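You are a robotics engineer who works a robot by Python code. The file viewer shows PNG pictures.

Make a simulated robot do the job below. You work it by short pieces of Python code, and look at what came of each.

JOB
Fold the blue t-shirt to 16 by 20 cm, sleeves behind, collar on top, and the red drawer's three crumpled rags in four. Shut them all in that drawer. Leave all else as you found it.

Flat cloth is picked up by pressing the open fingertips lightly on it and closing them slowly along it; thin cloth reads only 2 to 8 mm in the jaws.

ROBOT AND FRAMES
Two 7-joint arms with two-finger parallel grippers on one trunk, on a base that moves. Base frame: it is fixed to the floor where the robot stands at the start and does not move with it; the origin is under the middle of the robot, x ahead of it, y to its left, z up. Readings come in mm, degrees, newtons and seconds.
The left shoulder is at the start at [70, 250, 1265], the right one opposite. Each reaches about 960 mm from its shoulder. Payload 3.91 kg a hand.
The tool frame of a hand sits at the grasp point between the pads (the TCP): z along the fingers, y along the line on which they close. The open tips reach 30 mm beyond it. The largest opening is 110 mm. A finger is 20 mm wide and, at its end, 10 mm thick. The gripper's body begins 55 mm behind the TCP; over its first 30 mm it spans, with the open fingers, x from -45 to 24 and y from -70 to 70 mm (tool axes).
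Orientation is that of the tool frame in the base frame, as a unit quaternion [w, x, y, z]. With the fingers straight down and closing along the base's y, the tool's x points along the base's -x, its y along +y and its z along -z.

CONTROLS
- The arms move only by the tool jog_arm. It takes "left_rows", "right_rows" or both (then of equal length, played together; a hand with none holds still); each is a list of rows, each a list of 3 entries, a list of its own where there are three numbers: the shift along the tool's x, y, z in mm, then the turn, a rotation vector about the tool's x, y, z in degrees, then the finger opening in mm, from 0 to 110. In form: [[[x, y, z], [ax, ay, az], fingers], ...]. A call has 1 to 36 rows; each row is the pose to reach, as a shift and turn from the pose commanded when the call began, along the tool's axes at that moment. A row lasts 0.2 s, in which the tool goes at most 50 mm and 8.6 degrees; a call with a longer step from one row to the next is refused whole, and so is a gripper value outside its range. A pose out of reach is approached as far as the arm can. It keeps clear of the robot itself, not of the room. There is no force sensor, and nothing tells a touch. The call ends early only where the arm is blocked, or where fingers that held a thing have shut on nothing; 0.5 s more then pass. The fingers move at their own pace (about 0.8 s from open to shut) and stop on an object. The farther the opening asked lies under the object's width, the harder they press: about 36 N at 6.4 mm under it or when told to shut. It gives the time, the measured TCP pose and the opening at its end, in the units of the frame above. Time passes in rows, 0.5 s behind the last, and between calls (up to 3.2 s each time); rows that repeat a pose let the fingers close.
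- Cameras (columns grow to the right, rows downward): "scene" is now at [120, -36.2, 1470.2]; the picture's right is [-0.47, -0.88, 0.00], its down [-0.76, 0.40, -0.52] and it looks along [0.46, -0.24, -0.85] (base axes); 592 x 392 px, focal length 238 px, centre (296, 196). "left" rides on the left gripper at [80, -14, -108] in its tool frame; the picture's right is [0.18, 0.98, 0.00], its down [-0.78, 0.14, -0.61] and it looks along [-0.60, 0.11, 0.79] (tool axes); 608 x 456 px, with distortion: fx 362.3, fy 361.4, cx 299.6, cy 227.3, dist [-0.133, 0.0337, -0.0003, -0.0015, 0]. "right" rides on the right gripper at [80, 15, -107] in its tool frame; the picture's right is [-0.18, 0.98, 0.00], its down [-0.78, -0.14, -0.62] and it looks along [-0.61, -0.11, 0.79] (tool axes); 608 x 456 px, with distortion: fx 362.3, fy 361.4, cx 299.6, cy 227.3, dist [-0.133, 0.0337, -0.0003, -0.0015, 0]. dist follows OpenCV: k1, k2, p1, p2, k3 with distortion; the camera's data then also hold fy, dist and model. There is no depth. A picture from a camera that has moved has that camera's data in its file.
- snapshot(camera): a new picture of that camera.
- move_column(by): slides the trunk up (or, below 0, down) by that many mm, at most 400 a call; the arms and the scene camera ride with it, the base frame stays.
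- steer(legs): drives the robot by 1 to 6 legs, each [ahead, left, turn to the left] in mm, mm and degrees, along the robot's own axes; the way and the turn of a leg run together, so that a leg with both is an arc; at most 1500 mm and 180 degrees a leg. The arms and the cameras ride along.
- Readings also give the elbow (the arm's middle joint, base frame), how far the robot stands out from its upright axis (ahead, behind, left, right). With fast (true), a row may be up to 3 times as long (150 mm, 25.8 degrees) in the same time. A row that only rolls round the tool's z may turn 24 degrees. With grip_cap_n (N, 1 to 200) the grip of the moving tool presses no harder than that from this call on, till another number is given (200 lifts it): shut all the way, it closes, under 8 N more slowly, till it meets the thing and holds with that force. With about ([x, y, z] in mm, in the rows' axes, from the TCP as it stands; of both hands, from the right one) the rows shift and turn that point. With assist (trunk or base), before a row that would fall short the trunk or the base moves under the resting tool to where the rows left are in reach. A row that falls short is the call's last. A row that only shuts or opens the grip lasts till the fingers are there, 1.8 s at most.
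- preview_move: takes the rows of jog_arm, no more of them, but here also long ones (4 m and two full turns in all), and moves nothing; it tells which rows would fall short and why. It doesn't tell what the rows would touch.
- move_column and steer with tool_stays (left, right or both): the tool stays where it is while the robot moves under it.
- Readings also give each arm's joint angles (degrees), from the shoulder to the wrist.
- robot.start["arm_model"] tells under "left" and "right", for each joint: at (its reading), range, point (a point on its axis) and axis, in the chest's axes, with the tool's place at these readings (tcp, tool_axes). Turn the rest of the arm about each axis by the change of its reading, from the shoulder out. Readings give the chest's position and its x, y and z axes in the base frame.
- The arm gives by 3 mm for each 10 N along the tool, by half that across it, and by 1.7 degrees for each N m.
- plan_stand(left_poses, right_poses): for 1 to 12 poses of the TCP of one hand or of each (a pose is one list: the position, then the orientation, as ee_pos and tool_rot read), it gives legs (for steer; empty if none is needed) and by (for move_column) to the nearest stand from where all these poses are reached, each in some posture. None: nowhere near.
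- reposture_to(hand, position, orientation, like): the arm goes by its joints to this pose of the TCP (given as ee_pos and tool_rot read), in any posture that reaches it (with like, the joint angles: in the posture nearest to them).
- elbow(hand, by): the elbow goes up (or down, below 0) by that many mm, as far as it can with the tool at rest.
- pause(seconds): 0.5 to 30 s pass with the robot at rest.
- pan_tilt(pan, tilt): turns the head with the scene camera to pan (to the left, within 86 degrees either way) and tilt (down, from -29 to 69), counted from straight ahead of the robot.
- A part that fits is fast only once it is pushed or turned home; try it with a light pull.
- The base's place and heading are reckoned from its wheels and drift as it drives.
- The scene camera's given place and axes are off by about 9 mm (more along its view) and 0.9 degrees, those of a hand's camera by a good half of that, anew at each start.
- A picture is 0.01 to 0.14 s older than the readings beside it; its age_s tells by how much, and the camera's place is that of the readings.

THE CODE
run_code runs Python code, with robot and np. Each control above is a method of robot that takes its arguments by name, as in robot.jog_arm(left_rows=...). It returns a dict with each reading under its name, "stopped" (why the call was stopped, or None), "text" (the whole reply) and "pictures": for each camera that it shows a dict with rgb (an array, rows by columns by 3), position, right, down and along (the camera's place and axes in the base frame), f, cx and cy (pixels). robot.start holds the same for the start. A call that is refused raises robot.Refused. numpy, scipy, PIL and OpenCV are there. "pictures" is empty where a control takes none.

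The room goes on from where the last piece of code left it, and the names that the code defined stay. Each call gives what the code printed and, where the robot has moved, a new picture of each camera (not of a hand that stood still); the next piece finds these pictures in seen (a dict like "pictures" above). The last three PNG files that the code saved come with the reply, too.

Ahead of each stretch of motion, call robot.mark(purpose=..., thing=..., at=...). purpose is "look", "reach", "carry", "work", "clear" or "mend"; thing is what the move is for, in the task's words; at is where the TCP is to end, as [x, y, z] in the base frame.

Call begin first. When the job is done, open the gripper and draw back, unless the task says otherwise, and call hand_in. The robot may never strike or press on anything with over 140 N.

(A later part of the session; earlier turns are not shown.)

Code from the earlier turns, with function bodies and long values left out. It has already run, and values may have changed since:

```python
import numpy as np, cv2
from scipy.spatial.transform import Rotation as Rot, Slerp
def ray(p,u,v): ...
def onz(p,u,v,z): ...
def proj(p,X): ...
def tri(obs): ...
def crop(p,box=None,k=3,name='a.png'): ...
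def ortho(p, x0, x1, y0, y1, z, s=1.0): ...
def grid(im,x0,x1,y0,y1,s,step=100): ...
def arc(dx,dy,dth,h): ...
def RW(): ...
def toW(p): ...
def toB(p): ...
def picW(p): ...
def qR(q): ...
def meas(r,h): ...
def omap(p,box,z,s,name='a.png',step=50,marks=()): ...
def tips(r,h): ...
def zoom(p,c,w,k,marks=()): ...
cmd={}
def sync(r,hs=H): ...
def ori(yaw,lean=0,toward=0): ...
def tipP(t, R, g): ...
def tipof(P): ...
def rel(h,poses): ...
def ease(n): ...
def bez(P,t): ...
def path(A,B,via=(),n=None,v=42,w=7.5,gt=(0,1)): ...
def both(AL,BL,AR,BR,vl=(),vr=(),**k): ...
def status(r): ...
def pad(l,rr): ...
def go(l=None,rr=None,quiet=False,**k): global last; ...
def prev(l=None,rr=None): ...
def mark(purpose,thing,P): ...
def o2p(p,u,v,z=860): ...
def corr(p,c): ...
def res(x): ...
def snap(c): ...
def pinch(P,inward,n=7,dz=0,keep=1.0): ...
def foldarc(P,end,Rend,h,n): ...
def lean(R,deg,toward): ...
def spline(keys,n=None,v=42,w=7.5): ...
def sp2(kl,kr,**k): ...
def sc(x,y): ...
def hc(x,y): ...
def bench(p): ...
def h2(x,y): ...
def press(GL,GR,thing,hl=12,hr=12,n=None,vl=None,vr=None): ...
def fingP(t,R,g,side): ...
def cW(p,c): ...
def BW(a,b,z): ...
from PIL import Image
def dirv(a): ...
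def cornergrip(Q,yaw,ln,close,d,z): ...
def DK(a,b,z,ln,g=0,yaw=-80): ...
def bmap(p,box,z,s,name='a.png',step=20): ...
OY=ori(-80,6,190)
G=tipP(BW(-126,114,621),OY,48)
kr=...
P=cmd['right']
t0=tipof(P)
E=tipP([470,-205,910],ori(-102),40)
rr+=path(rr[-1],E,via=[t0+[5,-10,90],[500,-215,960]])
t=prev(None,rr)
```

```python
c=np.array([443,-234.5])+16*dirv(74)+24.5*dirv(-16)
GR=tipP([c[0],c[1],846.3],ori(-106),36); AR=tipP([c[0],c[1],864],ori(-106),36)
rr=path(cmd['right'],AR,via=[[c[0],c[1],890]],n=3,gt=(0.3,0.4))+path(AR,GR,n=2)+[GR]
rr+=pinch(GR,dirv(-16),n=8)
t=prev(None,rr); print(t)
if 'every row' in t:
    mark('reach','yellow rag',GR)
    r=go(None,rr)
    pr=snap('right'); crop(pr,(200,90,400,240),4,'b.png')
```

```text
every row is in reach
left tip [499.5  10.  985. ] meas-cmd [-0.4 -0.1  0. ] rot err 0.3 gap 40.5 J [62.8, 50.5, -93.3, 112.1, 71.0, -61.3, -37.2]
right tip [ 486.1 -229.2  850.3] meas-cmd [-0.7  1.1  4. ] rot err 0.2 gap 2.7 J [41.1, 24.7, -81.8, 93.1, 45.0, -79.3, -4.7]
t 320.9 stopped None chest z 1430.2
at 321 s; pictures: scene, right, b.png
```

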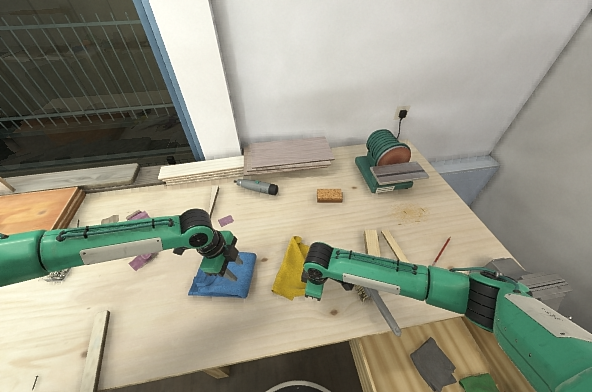

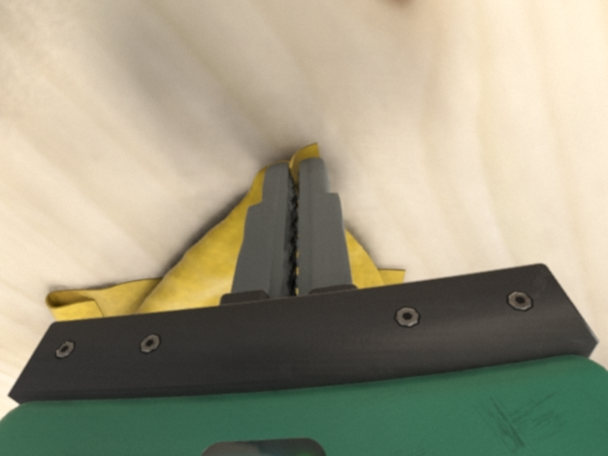

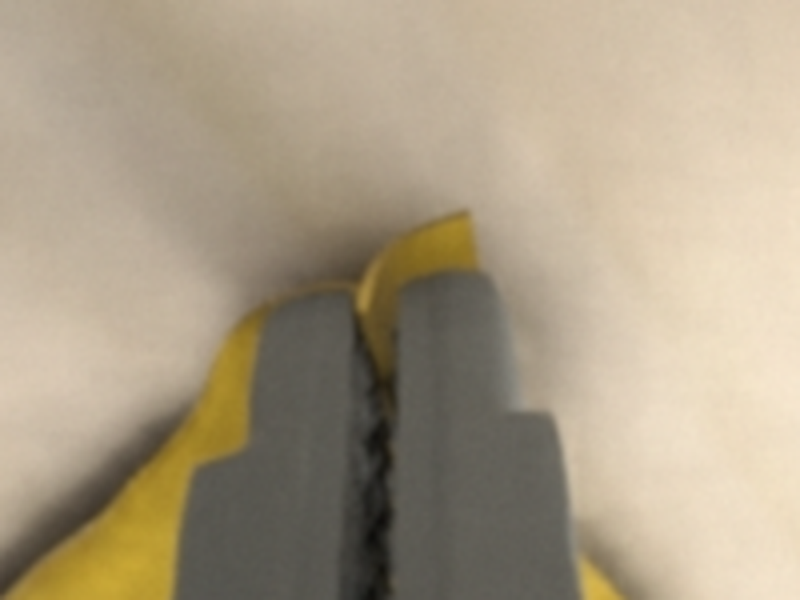

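```python
OY=ori(-102,6,-90)
kr=[cmd['right'],tipP([478,-262,875],ori(-105,3,-90),0),tipP([462,-296,930],OY,0),tipP([448,-312,1022],OY,0)]
rr=spline(kr,v=24)
t=prev(None,rr); print(t,len(rr))
if 'every row' in t:
    mark('work','yellow rag',kr[-1])
    r=go(None,rr)
    pr=snap('right'); ps=snap('scene'); pl=snap('left')
    omap(ps,(380,740,-340,-20),855,3,'a.png',step=20)
    omap(pl,(380,740,-340,-20),855,3,'b.png',step=20)
    crop(pr,(100,0,450,280),3,'c.png')
```

```text
every row is in reach 11
left tip [499.8   9.3 985. ] meas-cmd [-0.1 -0.8  0. ] rot err 0.3 gap 40.5 J [62.8, 50.5, -93.3, 112.2, 71.0, -61.3, -37.1]
right tip [ 447.1 -311.2 1022.1] meas-cmd [-0.8  0.9  0.1] rot err 0.4 gap 2.7 J [46.9, 44.6, -72.8, 123.0, 58.9, -87.9, -5.0]
t 324.2 stopped None chest z 1430.0
at 324 s; pictures: scene, right, a.png, b.png, c.png
```

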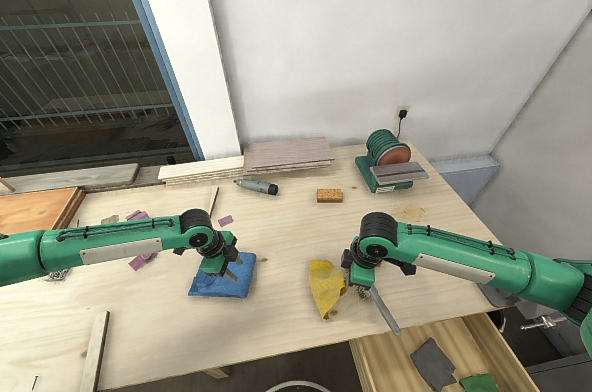

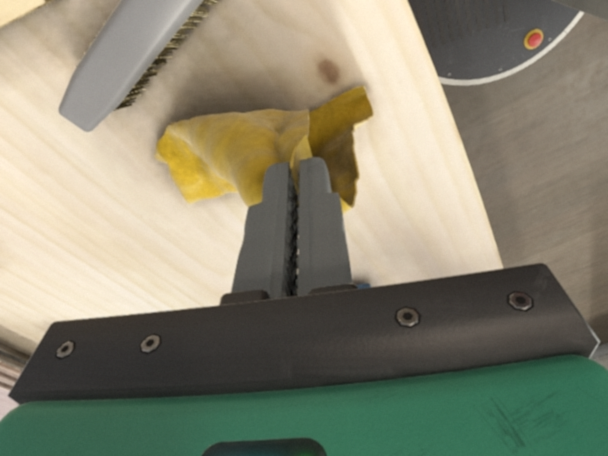

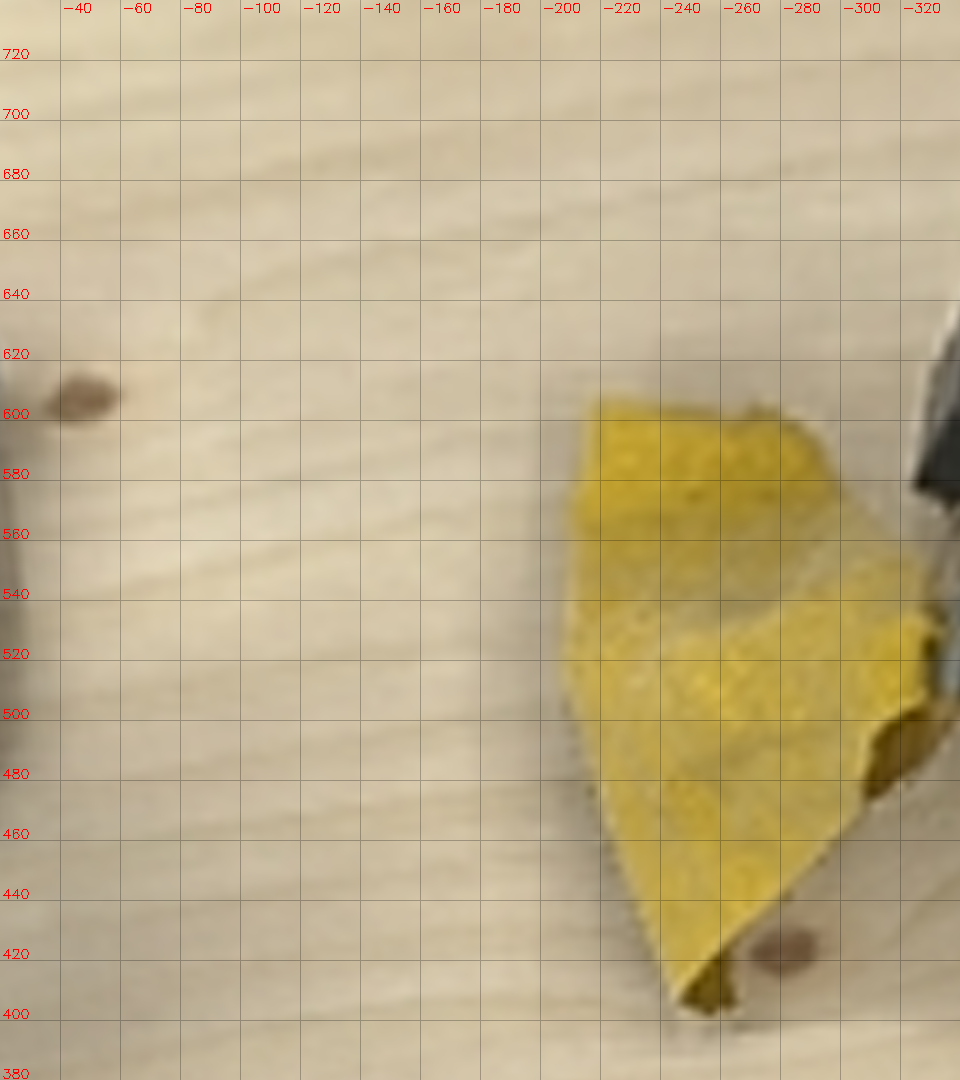

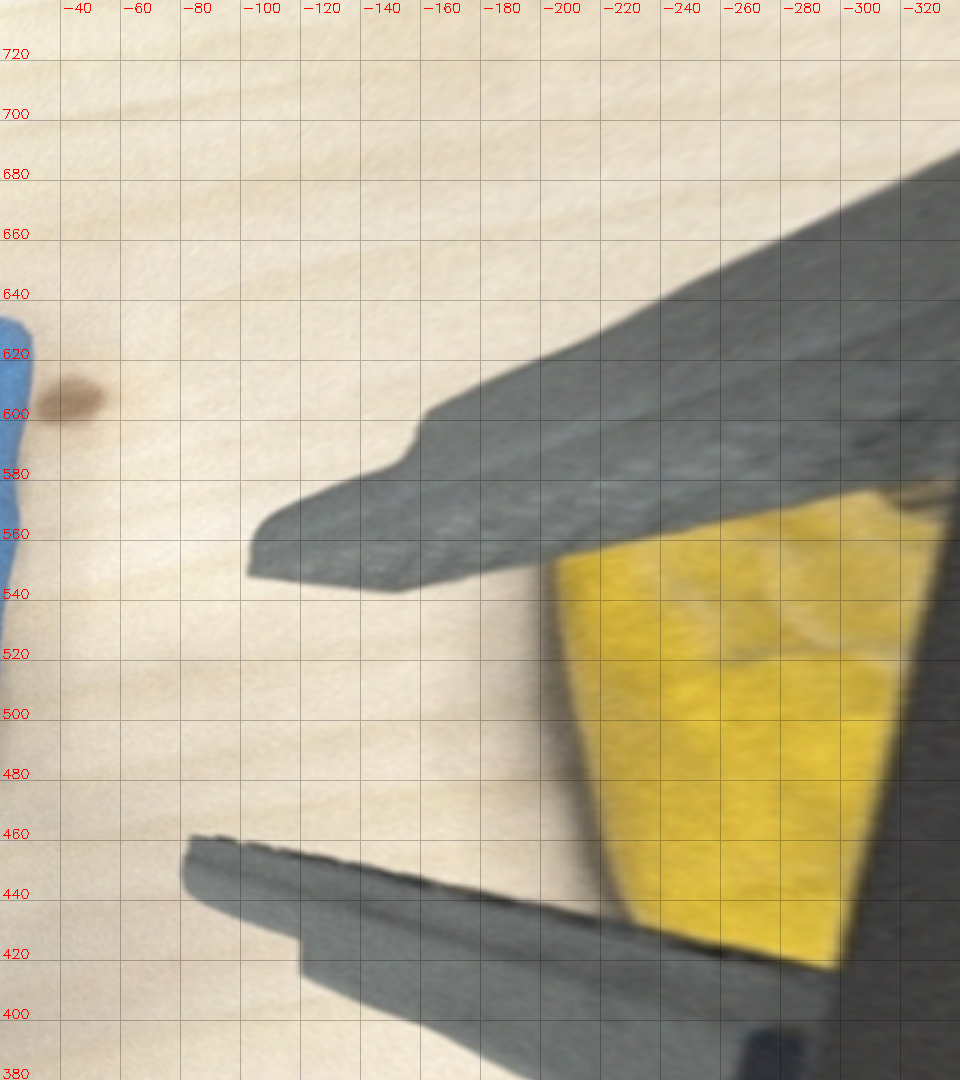

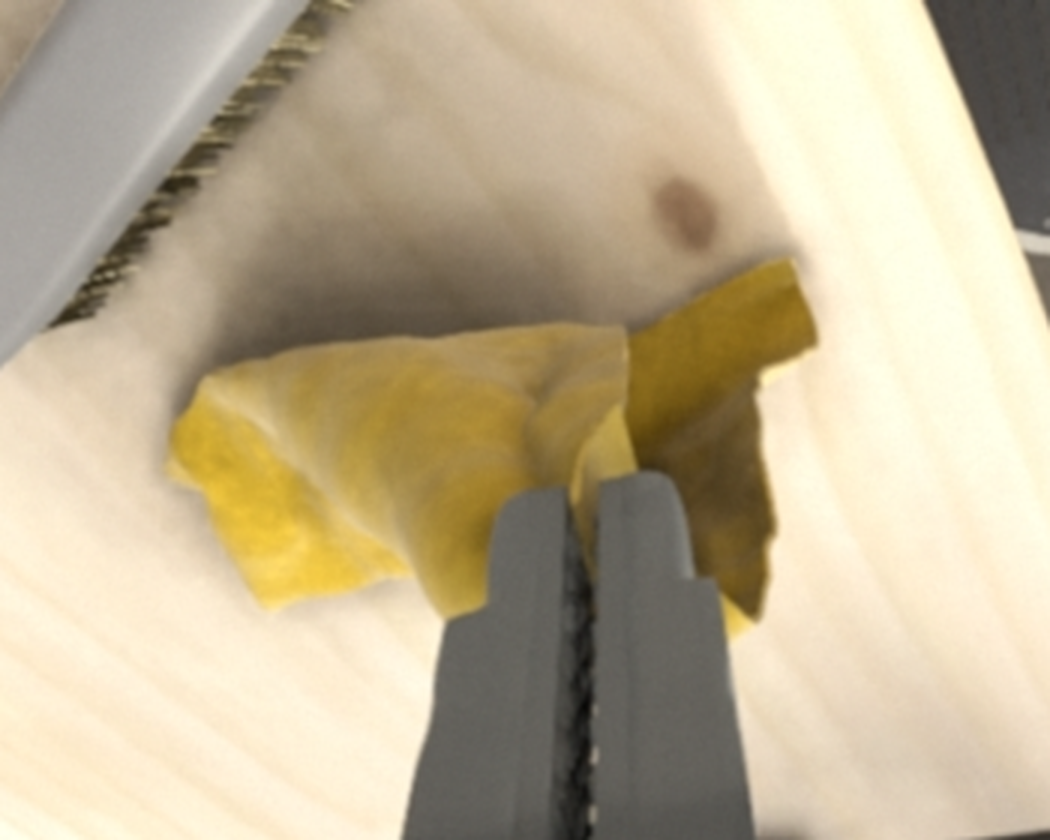

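```python
E=tipP([500,-215,1120],ori(-102,4,-90),0)
rr=path(cmd['right'],E,via=[[452,-300,1105]],v=30)
t=prev(None,rr); print(t,len(rr))
if 'every row' in t:
    mark('work','yellow rag',E)
    r=go(None,rr)
    pr=snap('right'); ps=snap('scene'); pl=snap('left')
    crop(ps,(250,200,380,330),7,'a.png')
    crop(pl,(180,80,480,300),3.5,'b.png')
    crop(pr,(130,0,480,260),3,'c.png')
```

```text
every row is in reach 7
left tip [499.8   9.8 984.8] meas-cmd [-0.  -0.2 -0.2] rot err 0.3 gap 40.5 J [62.7, 50.5, -93.4, 112.2, 70.9, -61.3, -37.1]
right tip [ 500.4 -215.2 1120.6] meas-cmd [ 0.4 -0.2  0.6] rot err 0.2 gap 2.7 J [60.1, 27.5, -70.3, 114.9, 68.1, -100.6, 2.2]
t 326.8 stopped None chest z 1430.4
at 327 s; pictures: scene, right, a.png, b.png, c.png
```

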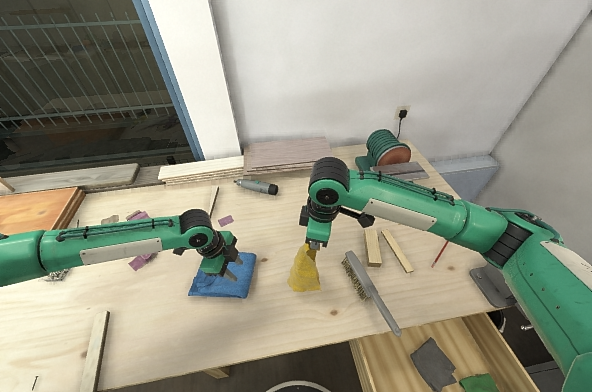

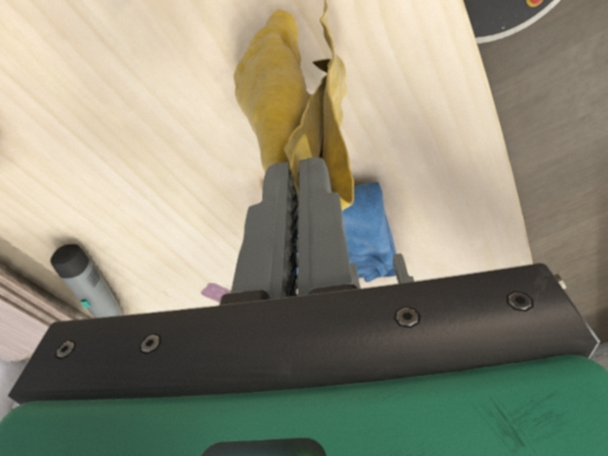

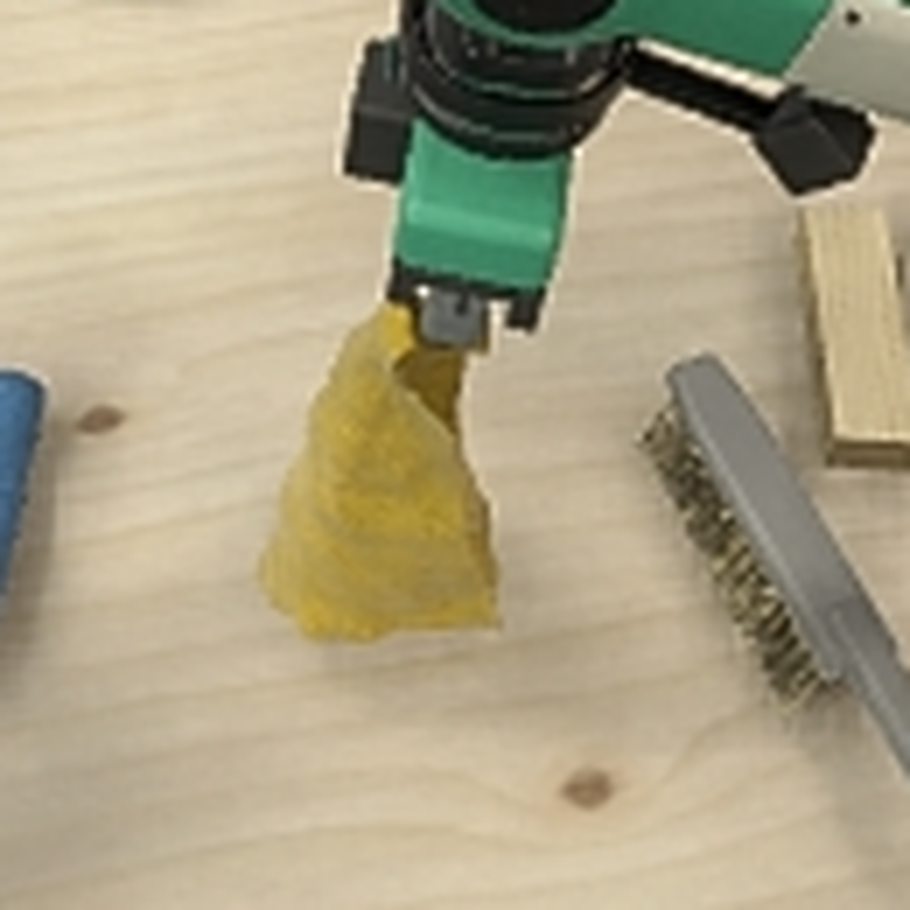

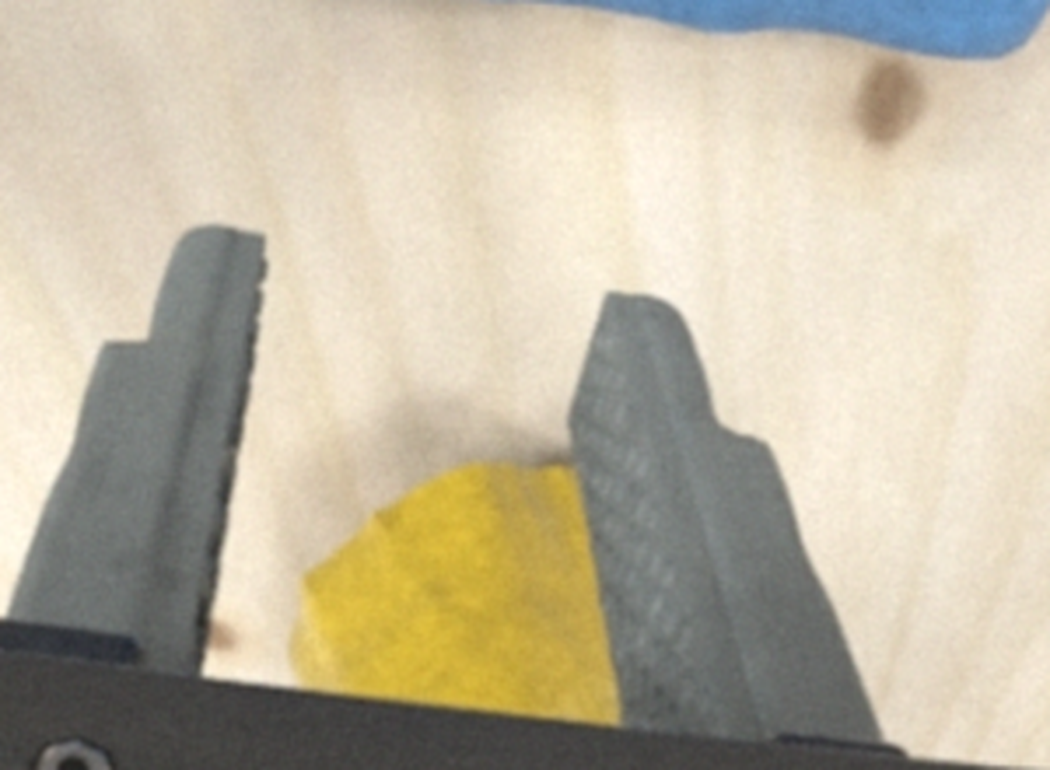

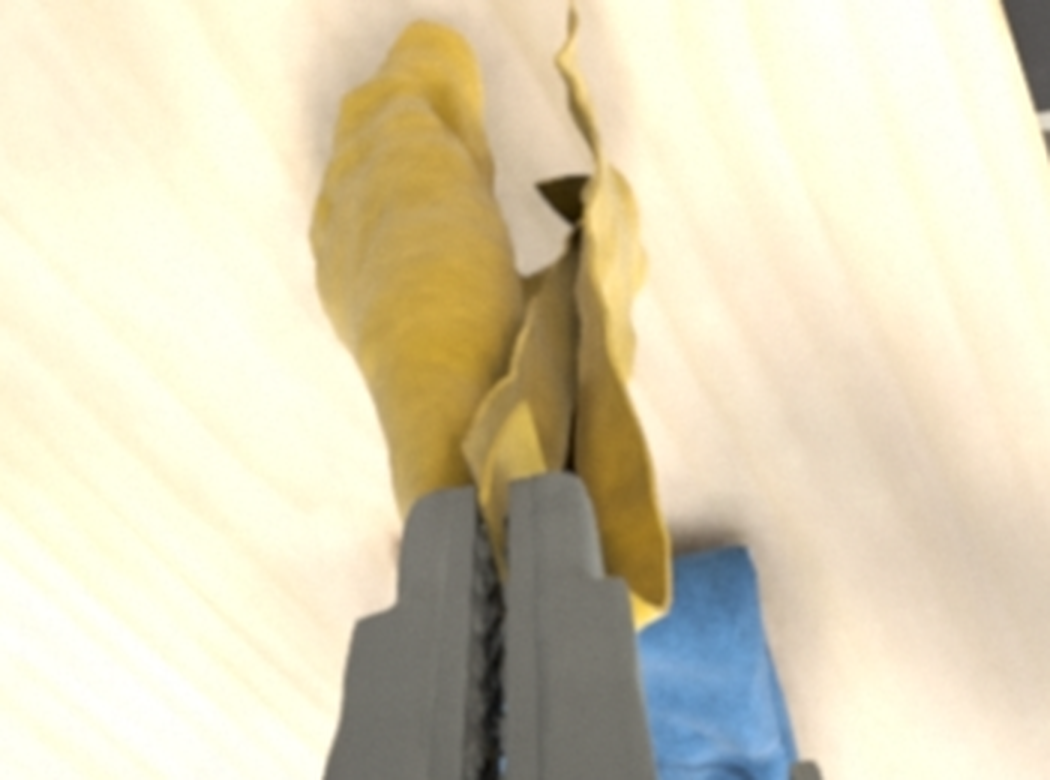

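```python
o,d=ray(ps,321.3,289.5); tr=tipof(cmd['right'])
for z in (880,890,900,910,920):
    X=o+d*(z-o[2])/d[2]; print(X,np.linalg.norm(X-tr),proj(pr,X))
for tip,Rr in [([560,-150,1185],ori(-177,15,-140)),([560,-150,1185],ori(-177,25,-140)),([540,-170,1185],ori(-177,20,-140))]:
    E=tipP(tip,Rr,0); rr=path(cmd['right'],E,via=[[505,-210,1185]])
    EL=tipP([tip[0]-125,tip[1]+15,985],ori(190,68,190),44)
    l=path(cmd['left'],EL,via=[[400,-20,1010]]); n=max(len(l),len(rr))
    l=path(cmd['left'],EL,via=[[400,-20,1010]],n=n); rr=path(cmd['right'],E,via=[[505,-210,1185]],n=n)
    print(n,prev(l,rr))
```

```text
[ 484.5 -246.5  880. ] 242.55060563382662 [[294.5  -1.3]]
[ 480.4 -245.4  890. ] 232.83126225487166 [[299.5  -0.3]]
[ 476.4 -244.4  900. ] 223.21491148984572 [[304.7   0.8]]
[ 472.3 -243.4  910. ] 213.7154565725291 [[310.1   1.9]]
[ 468.3 -242.4  920. ] 204.3492003482068 [[315.9   3.2]]
20 every row is in reach
20 every row is in reach
20 every row is in reach
at 330 s; pictures: scene
```

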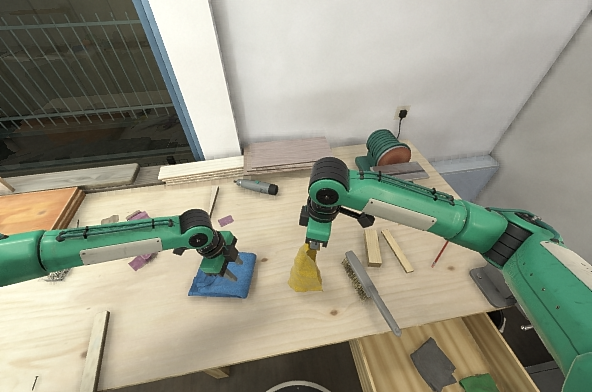

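```python
E=tipP([565,-160,1178],ori(-177,12,-140),0)
EL=tipP([432,-140,1022],ori(190,68,190),50)
n=20
l=path(cmd['left'],EL,via=[[410,0,1030]],n=n); rr=path(cmd['right'],E,via=[[505,-210,1180]],n=14)
t=prev(l,rr); print(t)
if 'every row' in t:
    mark('reach','yellow rag',EL)
    r=go(l,rr)
    pr=snap('right'); ps=snap('scene'); pl=snap('left')
    crop(ps,(230,190,360,320),7,'a.png')
    crop(pl,None,2,'b.png')
    crop(pr,(130,0,480,260),3,'c.png')
```

```text
every row is in reach
left tip [ 432.9 -140.3 1021.1] meas-cmd [ 0.9 -0.3 -0.9] rot err 0.1 gap 49.5 J [9.3, 17.2, -77.4, 116.8, -55.5, -94.6, 79.1]
right tip [ 565.4 -160.7 1178.9] meas-cmd [ 0.5 -0.7  1. ] rot err 0.2 gap 2.7 J [63.8, 19.0, -65.0, 107.6, 61.9, -101.9, 74.2]
t 335.8 stopped None chest z 1429.8
at 336 s; pictures: scene, right, left, a.png, b.png, c.png
```

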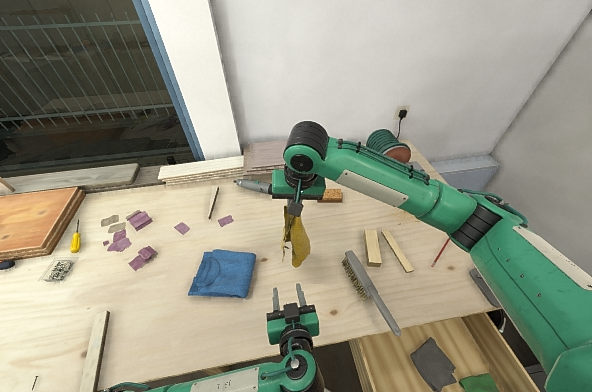

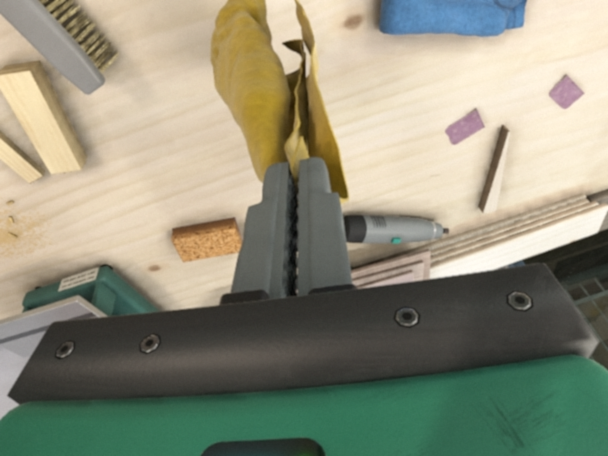

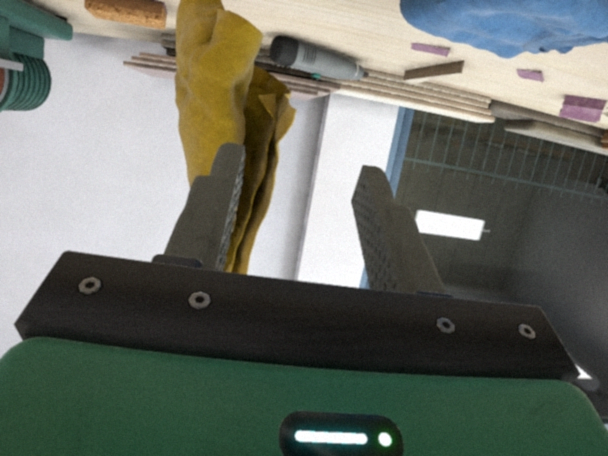

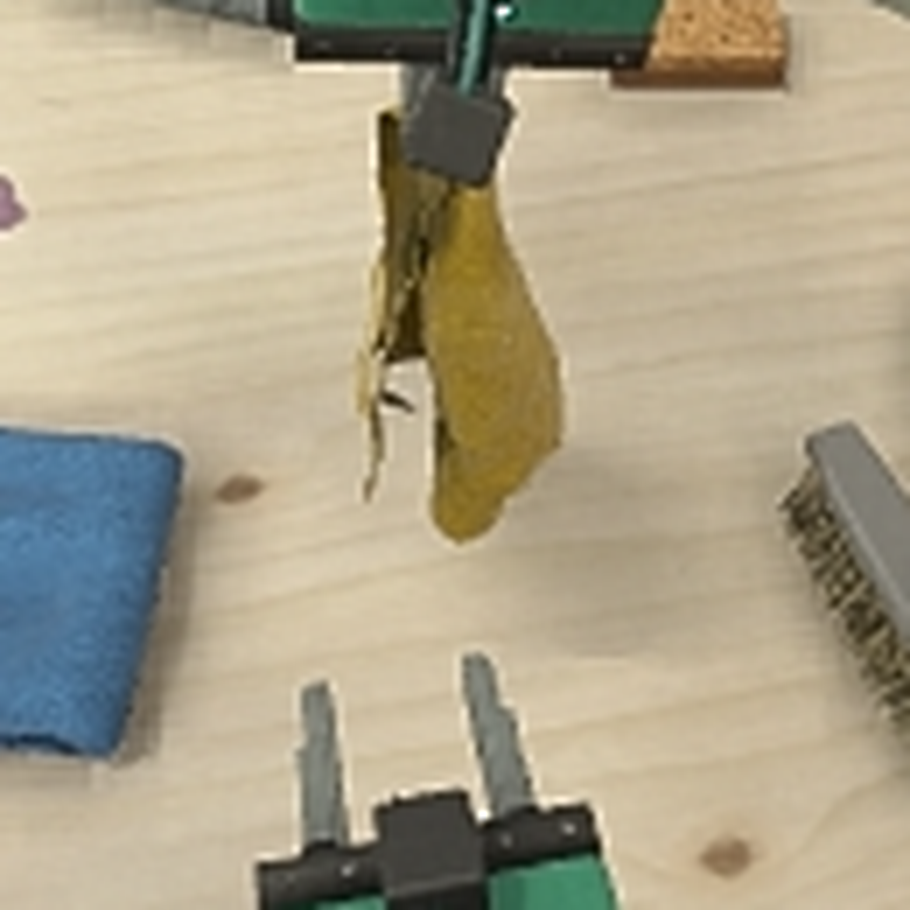

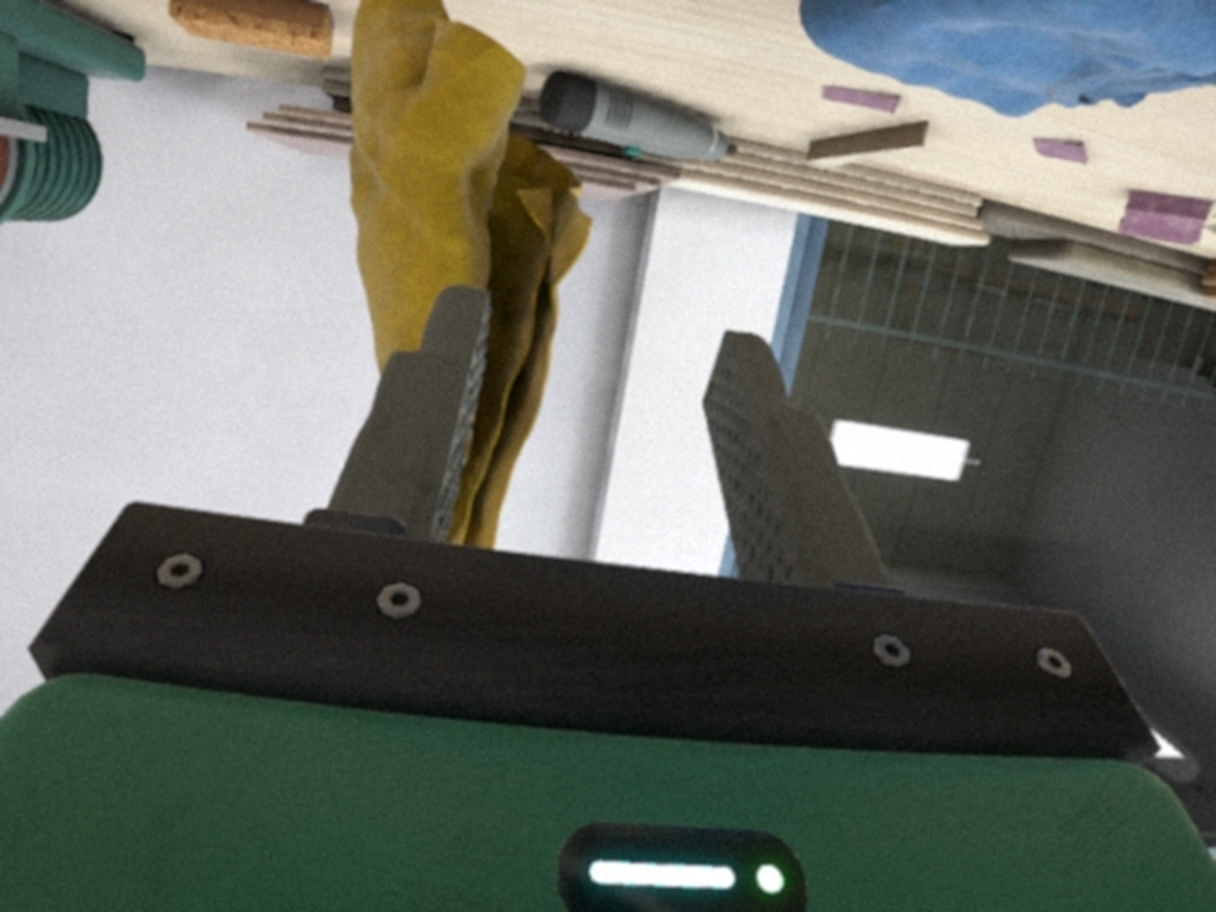

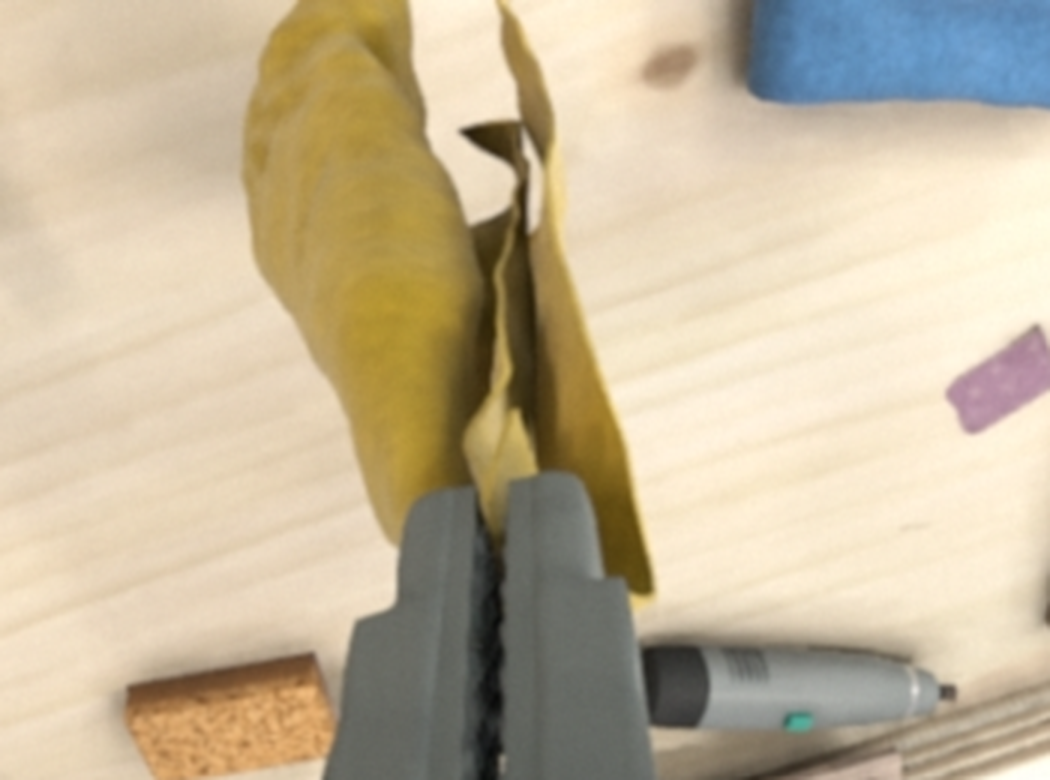

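```python
im=Image.fromarray(np.clip((pl['rgb']/255.)**0.6*255,0,255).astype(np.uint8)).crop((215,40,335,200)).resize((840,1120),Image.LANCZOS); im.save('a.png')
for nm,obs in dict(K2a=[(ps,282.4,261.3),(pl,288,97)],K2b=[(ps,282.4,261.3),(pl,260,96)],K2c=[(ps,282.4,261.3),(pl,295,110)],K2r=[(ps,282.4,261.3),(pr,296,0)],K4=[(ps,289,248.5),(pr,283.5,43.5)],K4b=[(pl,260,96),(pr,283.5,43.5)],lobe=[(ps,296,267),(pl,250,30)]).items():
    X,e=tri(obs); print(nm,X,e,'L',proj(pl,X),'R',proj(pr,X),'S',proj(ps,X))
print('left tip in scene',proj(ps,tipof(cmd['left'])), 'obs',(230+(316+474)/2/7,190+(683+655)/2/7))
```

```text
K2a [ 531.  -127.7  981.7] [3.3, 3.3] L [[292.8  97.6]] R [[297.4 -18. ]] S [[283.4 261.1]]
K2b [ 530.5 -137.1  984.3] [12.6, 12.6] L [[278.7  99. ]] R [[285.8 -16. ]] S [[286.5 260.8]]
K2c [ 526.  -125.5  989.7] [0.5, 0.5] L [[295.7 110.1]] R [[301.1 -23.4]] S [[282.6 261.3]]
K2r [ 556.1 -122.9  932.7] [1.7, 1.7] L [[301.8  32.3]] R [[297.9   0.1]] S [[282.9 261.4]]
K4 [ 579.4 -144.2  973.8] [0.5, 0.5] L [[260.1  86.3]] R [[284.1  43.5]] S [[289.2 248.5]]
K4b [ 576.6 -144.5  981.3] [0.8, 0.8] L [[259.   95.8]] R [[284.4  43.2]] S [[289.2 248. ]]
lobe [ 529.5 -163.9  945.1] [1.9, 1.9] L [[246.9  29.6]] R [[248.6 -21.2]] S [[295.4 267.1]]
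left tip in scene [[286.2 287.6]] obs (286.42857142857144, 285.57142857142856)
at 336 s; pictures: a.png
```

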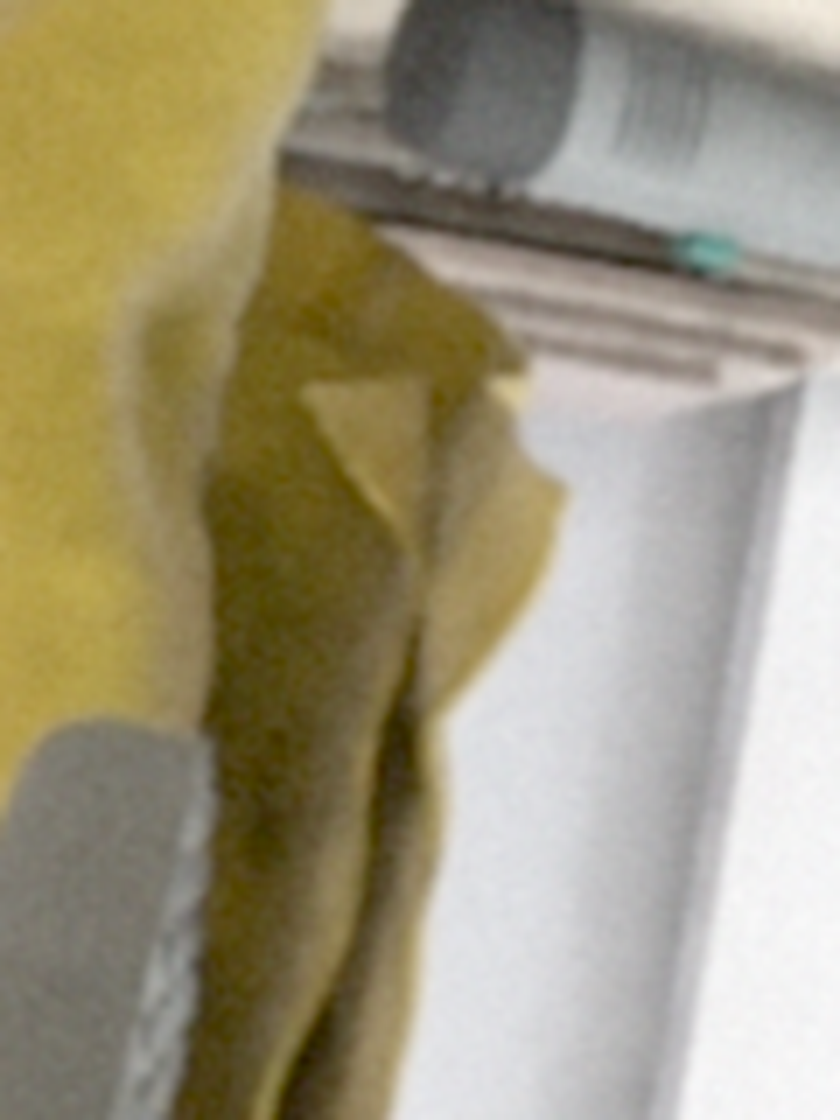

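```python
OA=ori(183,68,183)
G=tipP([548,-127,993],OA,30)
l=path(cmd['left'],G,via=[[495,-129,1014]],n=6,gt=(0,0.5))
t=prev(l,None); print(t)
if 'every row' in t:
    mark('reach','yellow rag',G)
    r=go(l,None)
    pr=snap('right'); ps=snap('scene'); pl=snap('left')
    crop(ps,(250,210,330,290),11,'a.png')
    Image.fromarray(np.clip((pl['rgb']/255.)**0.7*255,0,255).astype(np.uint8)).crop((190,60,420,290)).resize((920,920),Image.LANCZOS).save('b.png')
    crop(pr,(200,0,400,150),5,'c.png')
```

```text
every row is in reach
left tip [ 549.4 -126.5  991.7] meas-cmd [ 1.4  0.4 -1.2] rot err 0.4 gap 30.4 J [18.6, 21.3, -71.4, 107.9, -42.3, -77.9, 81.1]
right tip [ 565.3 -160.  1177.9] meas-cmd [ 0.4  0.1 -0. ] rot err 0.2 gap 2.7 J [63.7, 18.9, -65.1, 107.7, 61.8, -101.9, 74.3]
t 337.9 stopped None chest z 1429.9
at 338 s; pictures: scene, left, a.png, b.png, c.png
```

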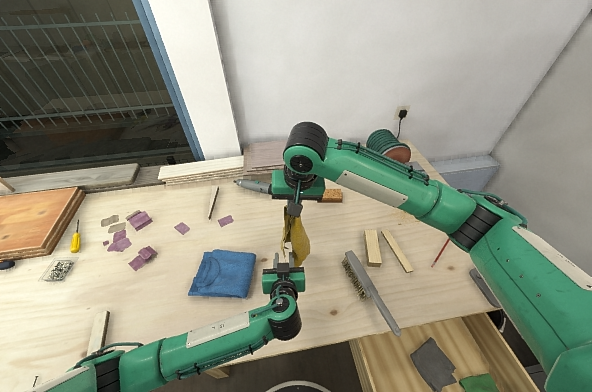

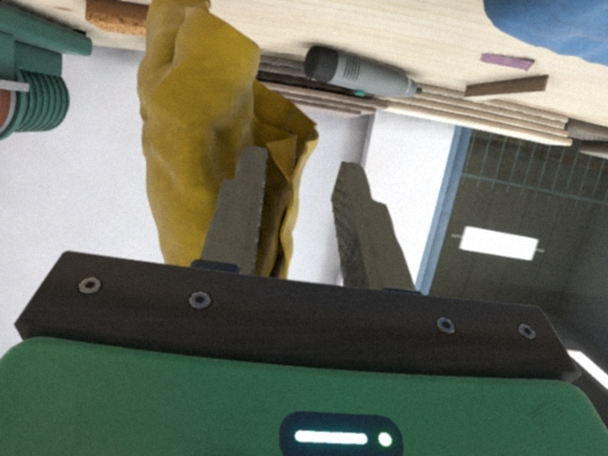

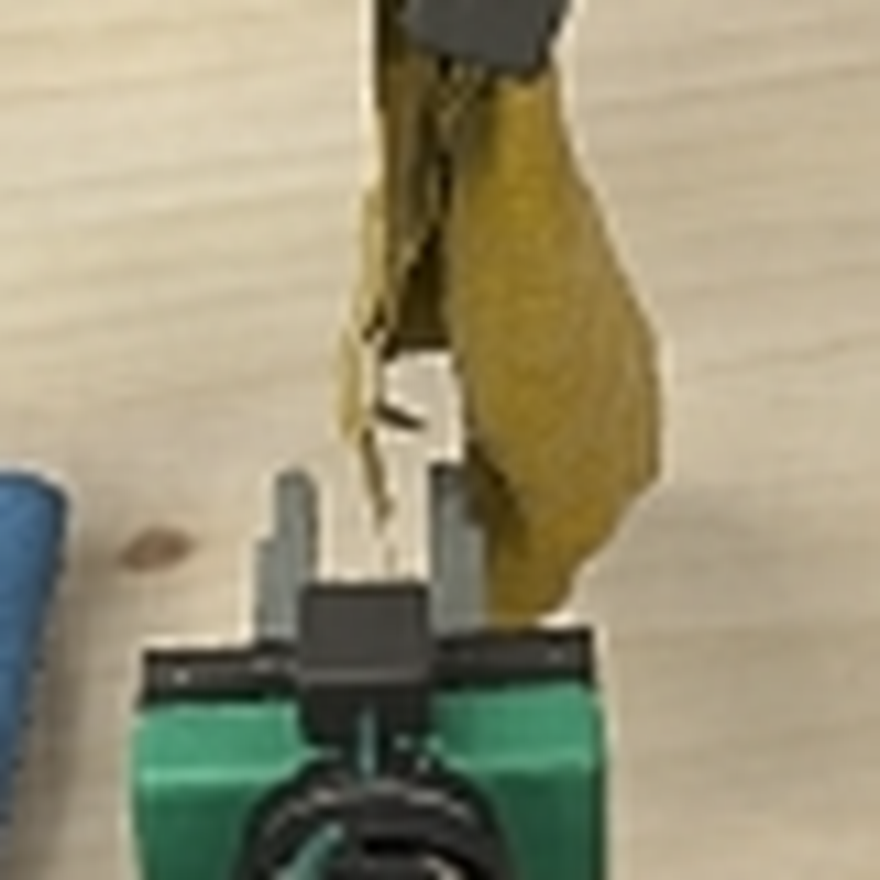

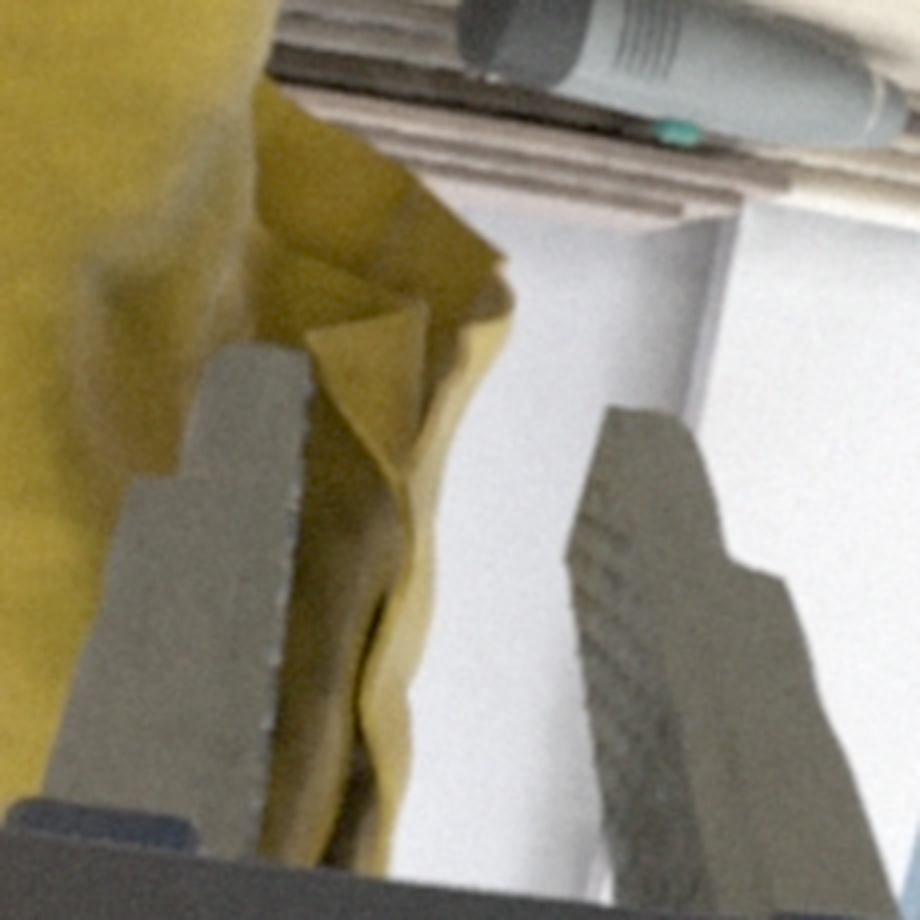

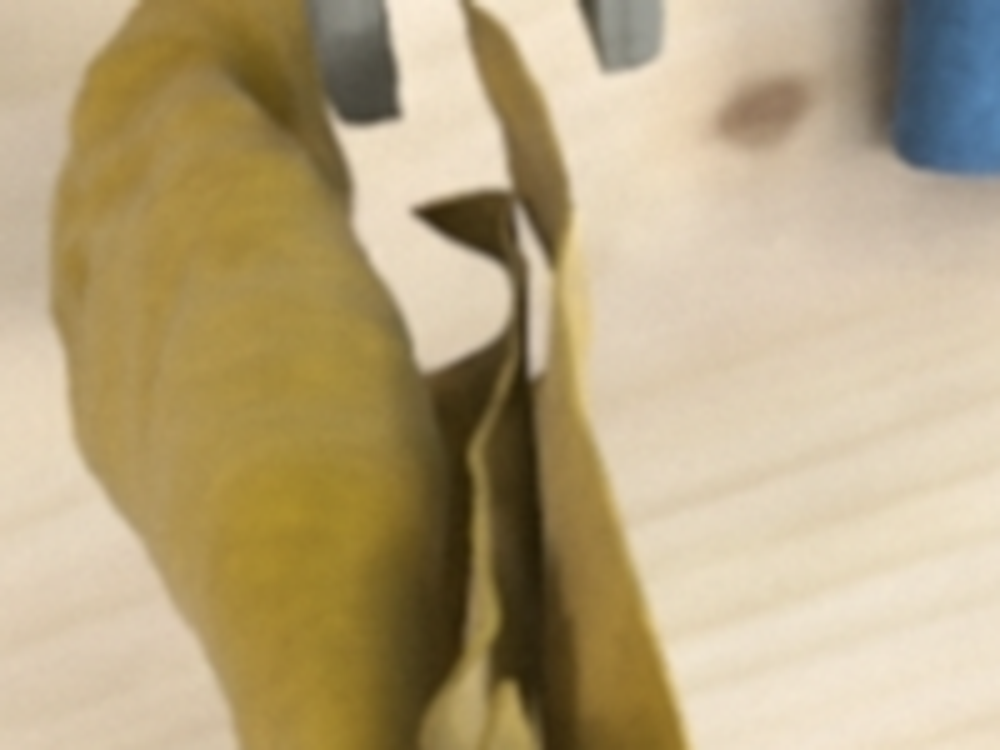

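```python
p,Rm=meas(r,'left')
for obs in ([(ps,285.7,261.4),(pl,307,141.5)],[(ps,285.7,263),(pl,307,141.5)],[(ps,285.7,261.4),(pl,318,138)]):
    X,e=tri(obs); print(X,e,'tool',Rm.inv().apply(X-p))
for q in ([10,15,30],[10,-15,30],[-10,15,30],[-10,-15,30]):
    X=p+Rm.apply(q); print(q,'L',proj(pl,X),'S',(proj(ps,X)-[250,210])*11,'R',(proj(pr,X)-[200,0])*5)
```

```text
[ 532.5 -131.7  976.3] [2.6, 2.6] tool [20.7 -4.3 19.9]
[ 527.3 -132.2  976.2] [2.3, 2.3] tool [22.8 -4.5 15.1]
[ 533.  -129.7  974.5] [4.6, 4.6] tool [22.1 -2.4 21.1]
[10, 15, 30] L [[340.4 161.1]] S [[312.8 516.8]] R [[593.2  -8.9]]
[10, -15, 30] L [[270.  149.9]] S [[419.2 511.1]] R [[409.4  31.1]]
[-10, 15, 30] L [[329.9 199.9]] S [[308.9 459.1]] R [[622.6  70.2]]
[-10, -15, 30] L [[264.2 190.3]] S [[416.5 453.4]] R [[432.6 111.5]]
at 338 s; pictures: none, as the robot has not moved
```

```python
P=cmd['left']; t1=tipof(P)+P[1].apply([7,-3,9])
l=[tipP(t1,P[1],30),tipP(t1,P[1],20),tipP(t1,P[1],10),tipP(t1,P[1],0),tipP(t1,P[1],0)]
r=go(l,None)
if r['left_finger_gap']>0.3:
    OLy=ori(88,5,90); ORy=ori(-92,4,-90)
    A,B=cmd['left'],cmd['right']; tA,tB=tipof(A),tipof(B)
    eA,eB=np.array([462,-72,1112.]),np.array([462,-274,1098.])
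    m0,m1=(tA+tB)/2,(eA+eB)/2; d0,d1=tA-tB,eA-eB
    n=20; l=[]; rr=[]
    for e in ease(n):
        d=d0/np.linalg.norm(d0)*(1-e)+d1/np.linalg.norm(d1)*e; d/=np.linalg.norm(d)
        L=np.linalg.norm(d0)*(1-e)+np.linalg.norm(d1)*e-18*np.sin(np.pi*e)
        m=m0+(m1-m0)*e+[0,0,25*np.sin(np.pi*e)]
        l.append(tipP(m+d*L/2,A[1]*Rot.from_rotvec((A[1].inv()*OLy).as_rotvec()*e),0))
        rr.append(tipP(m-d*L/2,B[1]*Rot.from_rotvec((B[1].inv()*ORy).as_rotvec()*e),0))
    t=prev(l,rr); print(t)
    if 'every row' in t:
        mark('work','yellow rag',rr[-1])
        r=go(l,rr)
pr=snap('right'); ps=snap('scene'); pl=snap('left')
crop(ps,(200,170,400,370),5,'a.png')
```

```text
left tip [ 554.5 -129.8  982.2] meas-cmd [ 0.7 -0.2 -0.8] rot err 0.4 gap 1.9 J [18.6, 20.5, -71.3, 105.8, -42.5, -76.8, 81.8]
right tip [ 565.4 -160.  1177.8] meas-cmd [ 0.5  0.  -0.1] rot err 0.2 gap 2.7 J [63.7, 18.9, -65.1, 107.6, 61.8, -101.9, 74.3]
t 339.1 stopped None chest z 1429.9
every row is in reach
left tip [ 463.   -72.8 1111.6] meas-cmd [ 1.1 -0.9 -0.4] rot err 0.4 gap 1.9 J [63.5, 36.5, -77.4, 123.3, 70.8, -93.6, -9.0]
right tip [ 462.2 -273.7 1098.6] meas-cmd [0.1 0.2 0.6] rot err 0.2 gap 2.7 J [59.9, 38.5, -75.4, 123.9, 68.2, -94.5, -7.0]
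t 343.5 stopped None chest z 1430.2
at 344 s; pictures: scene, right, left, a.png
```

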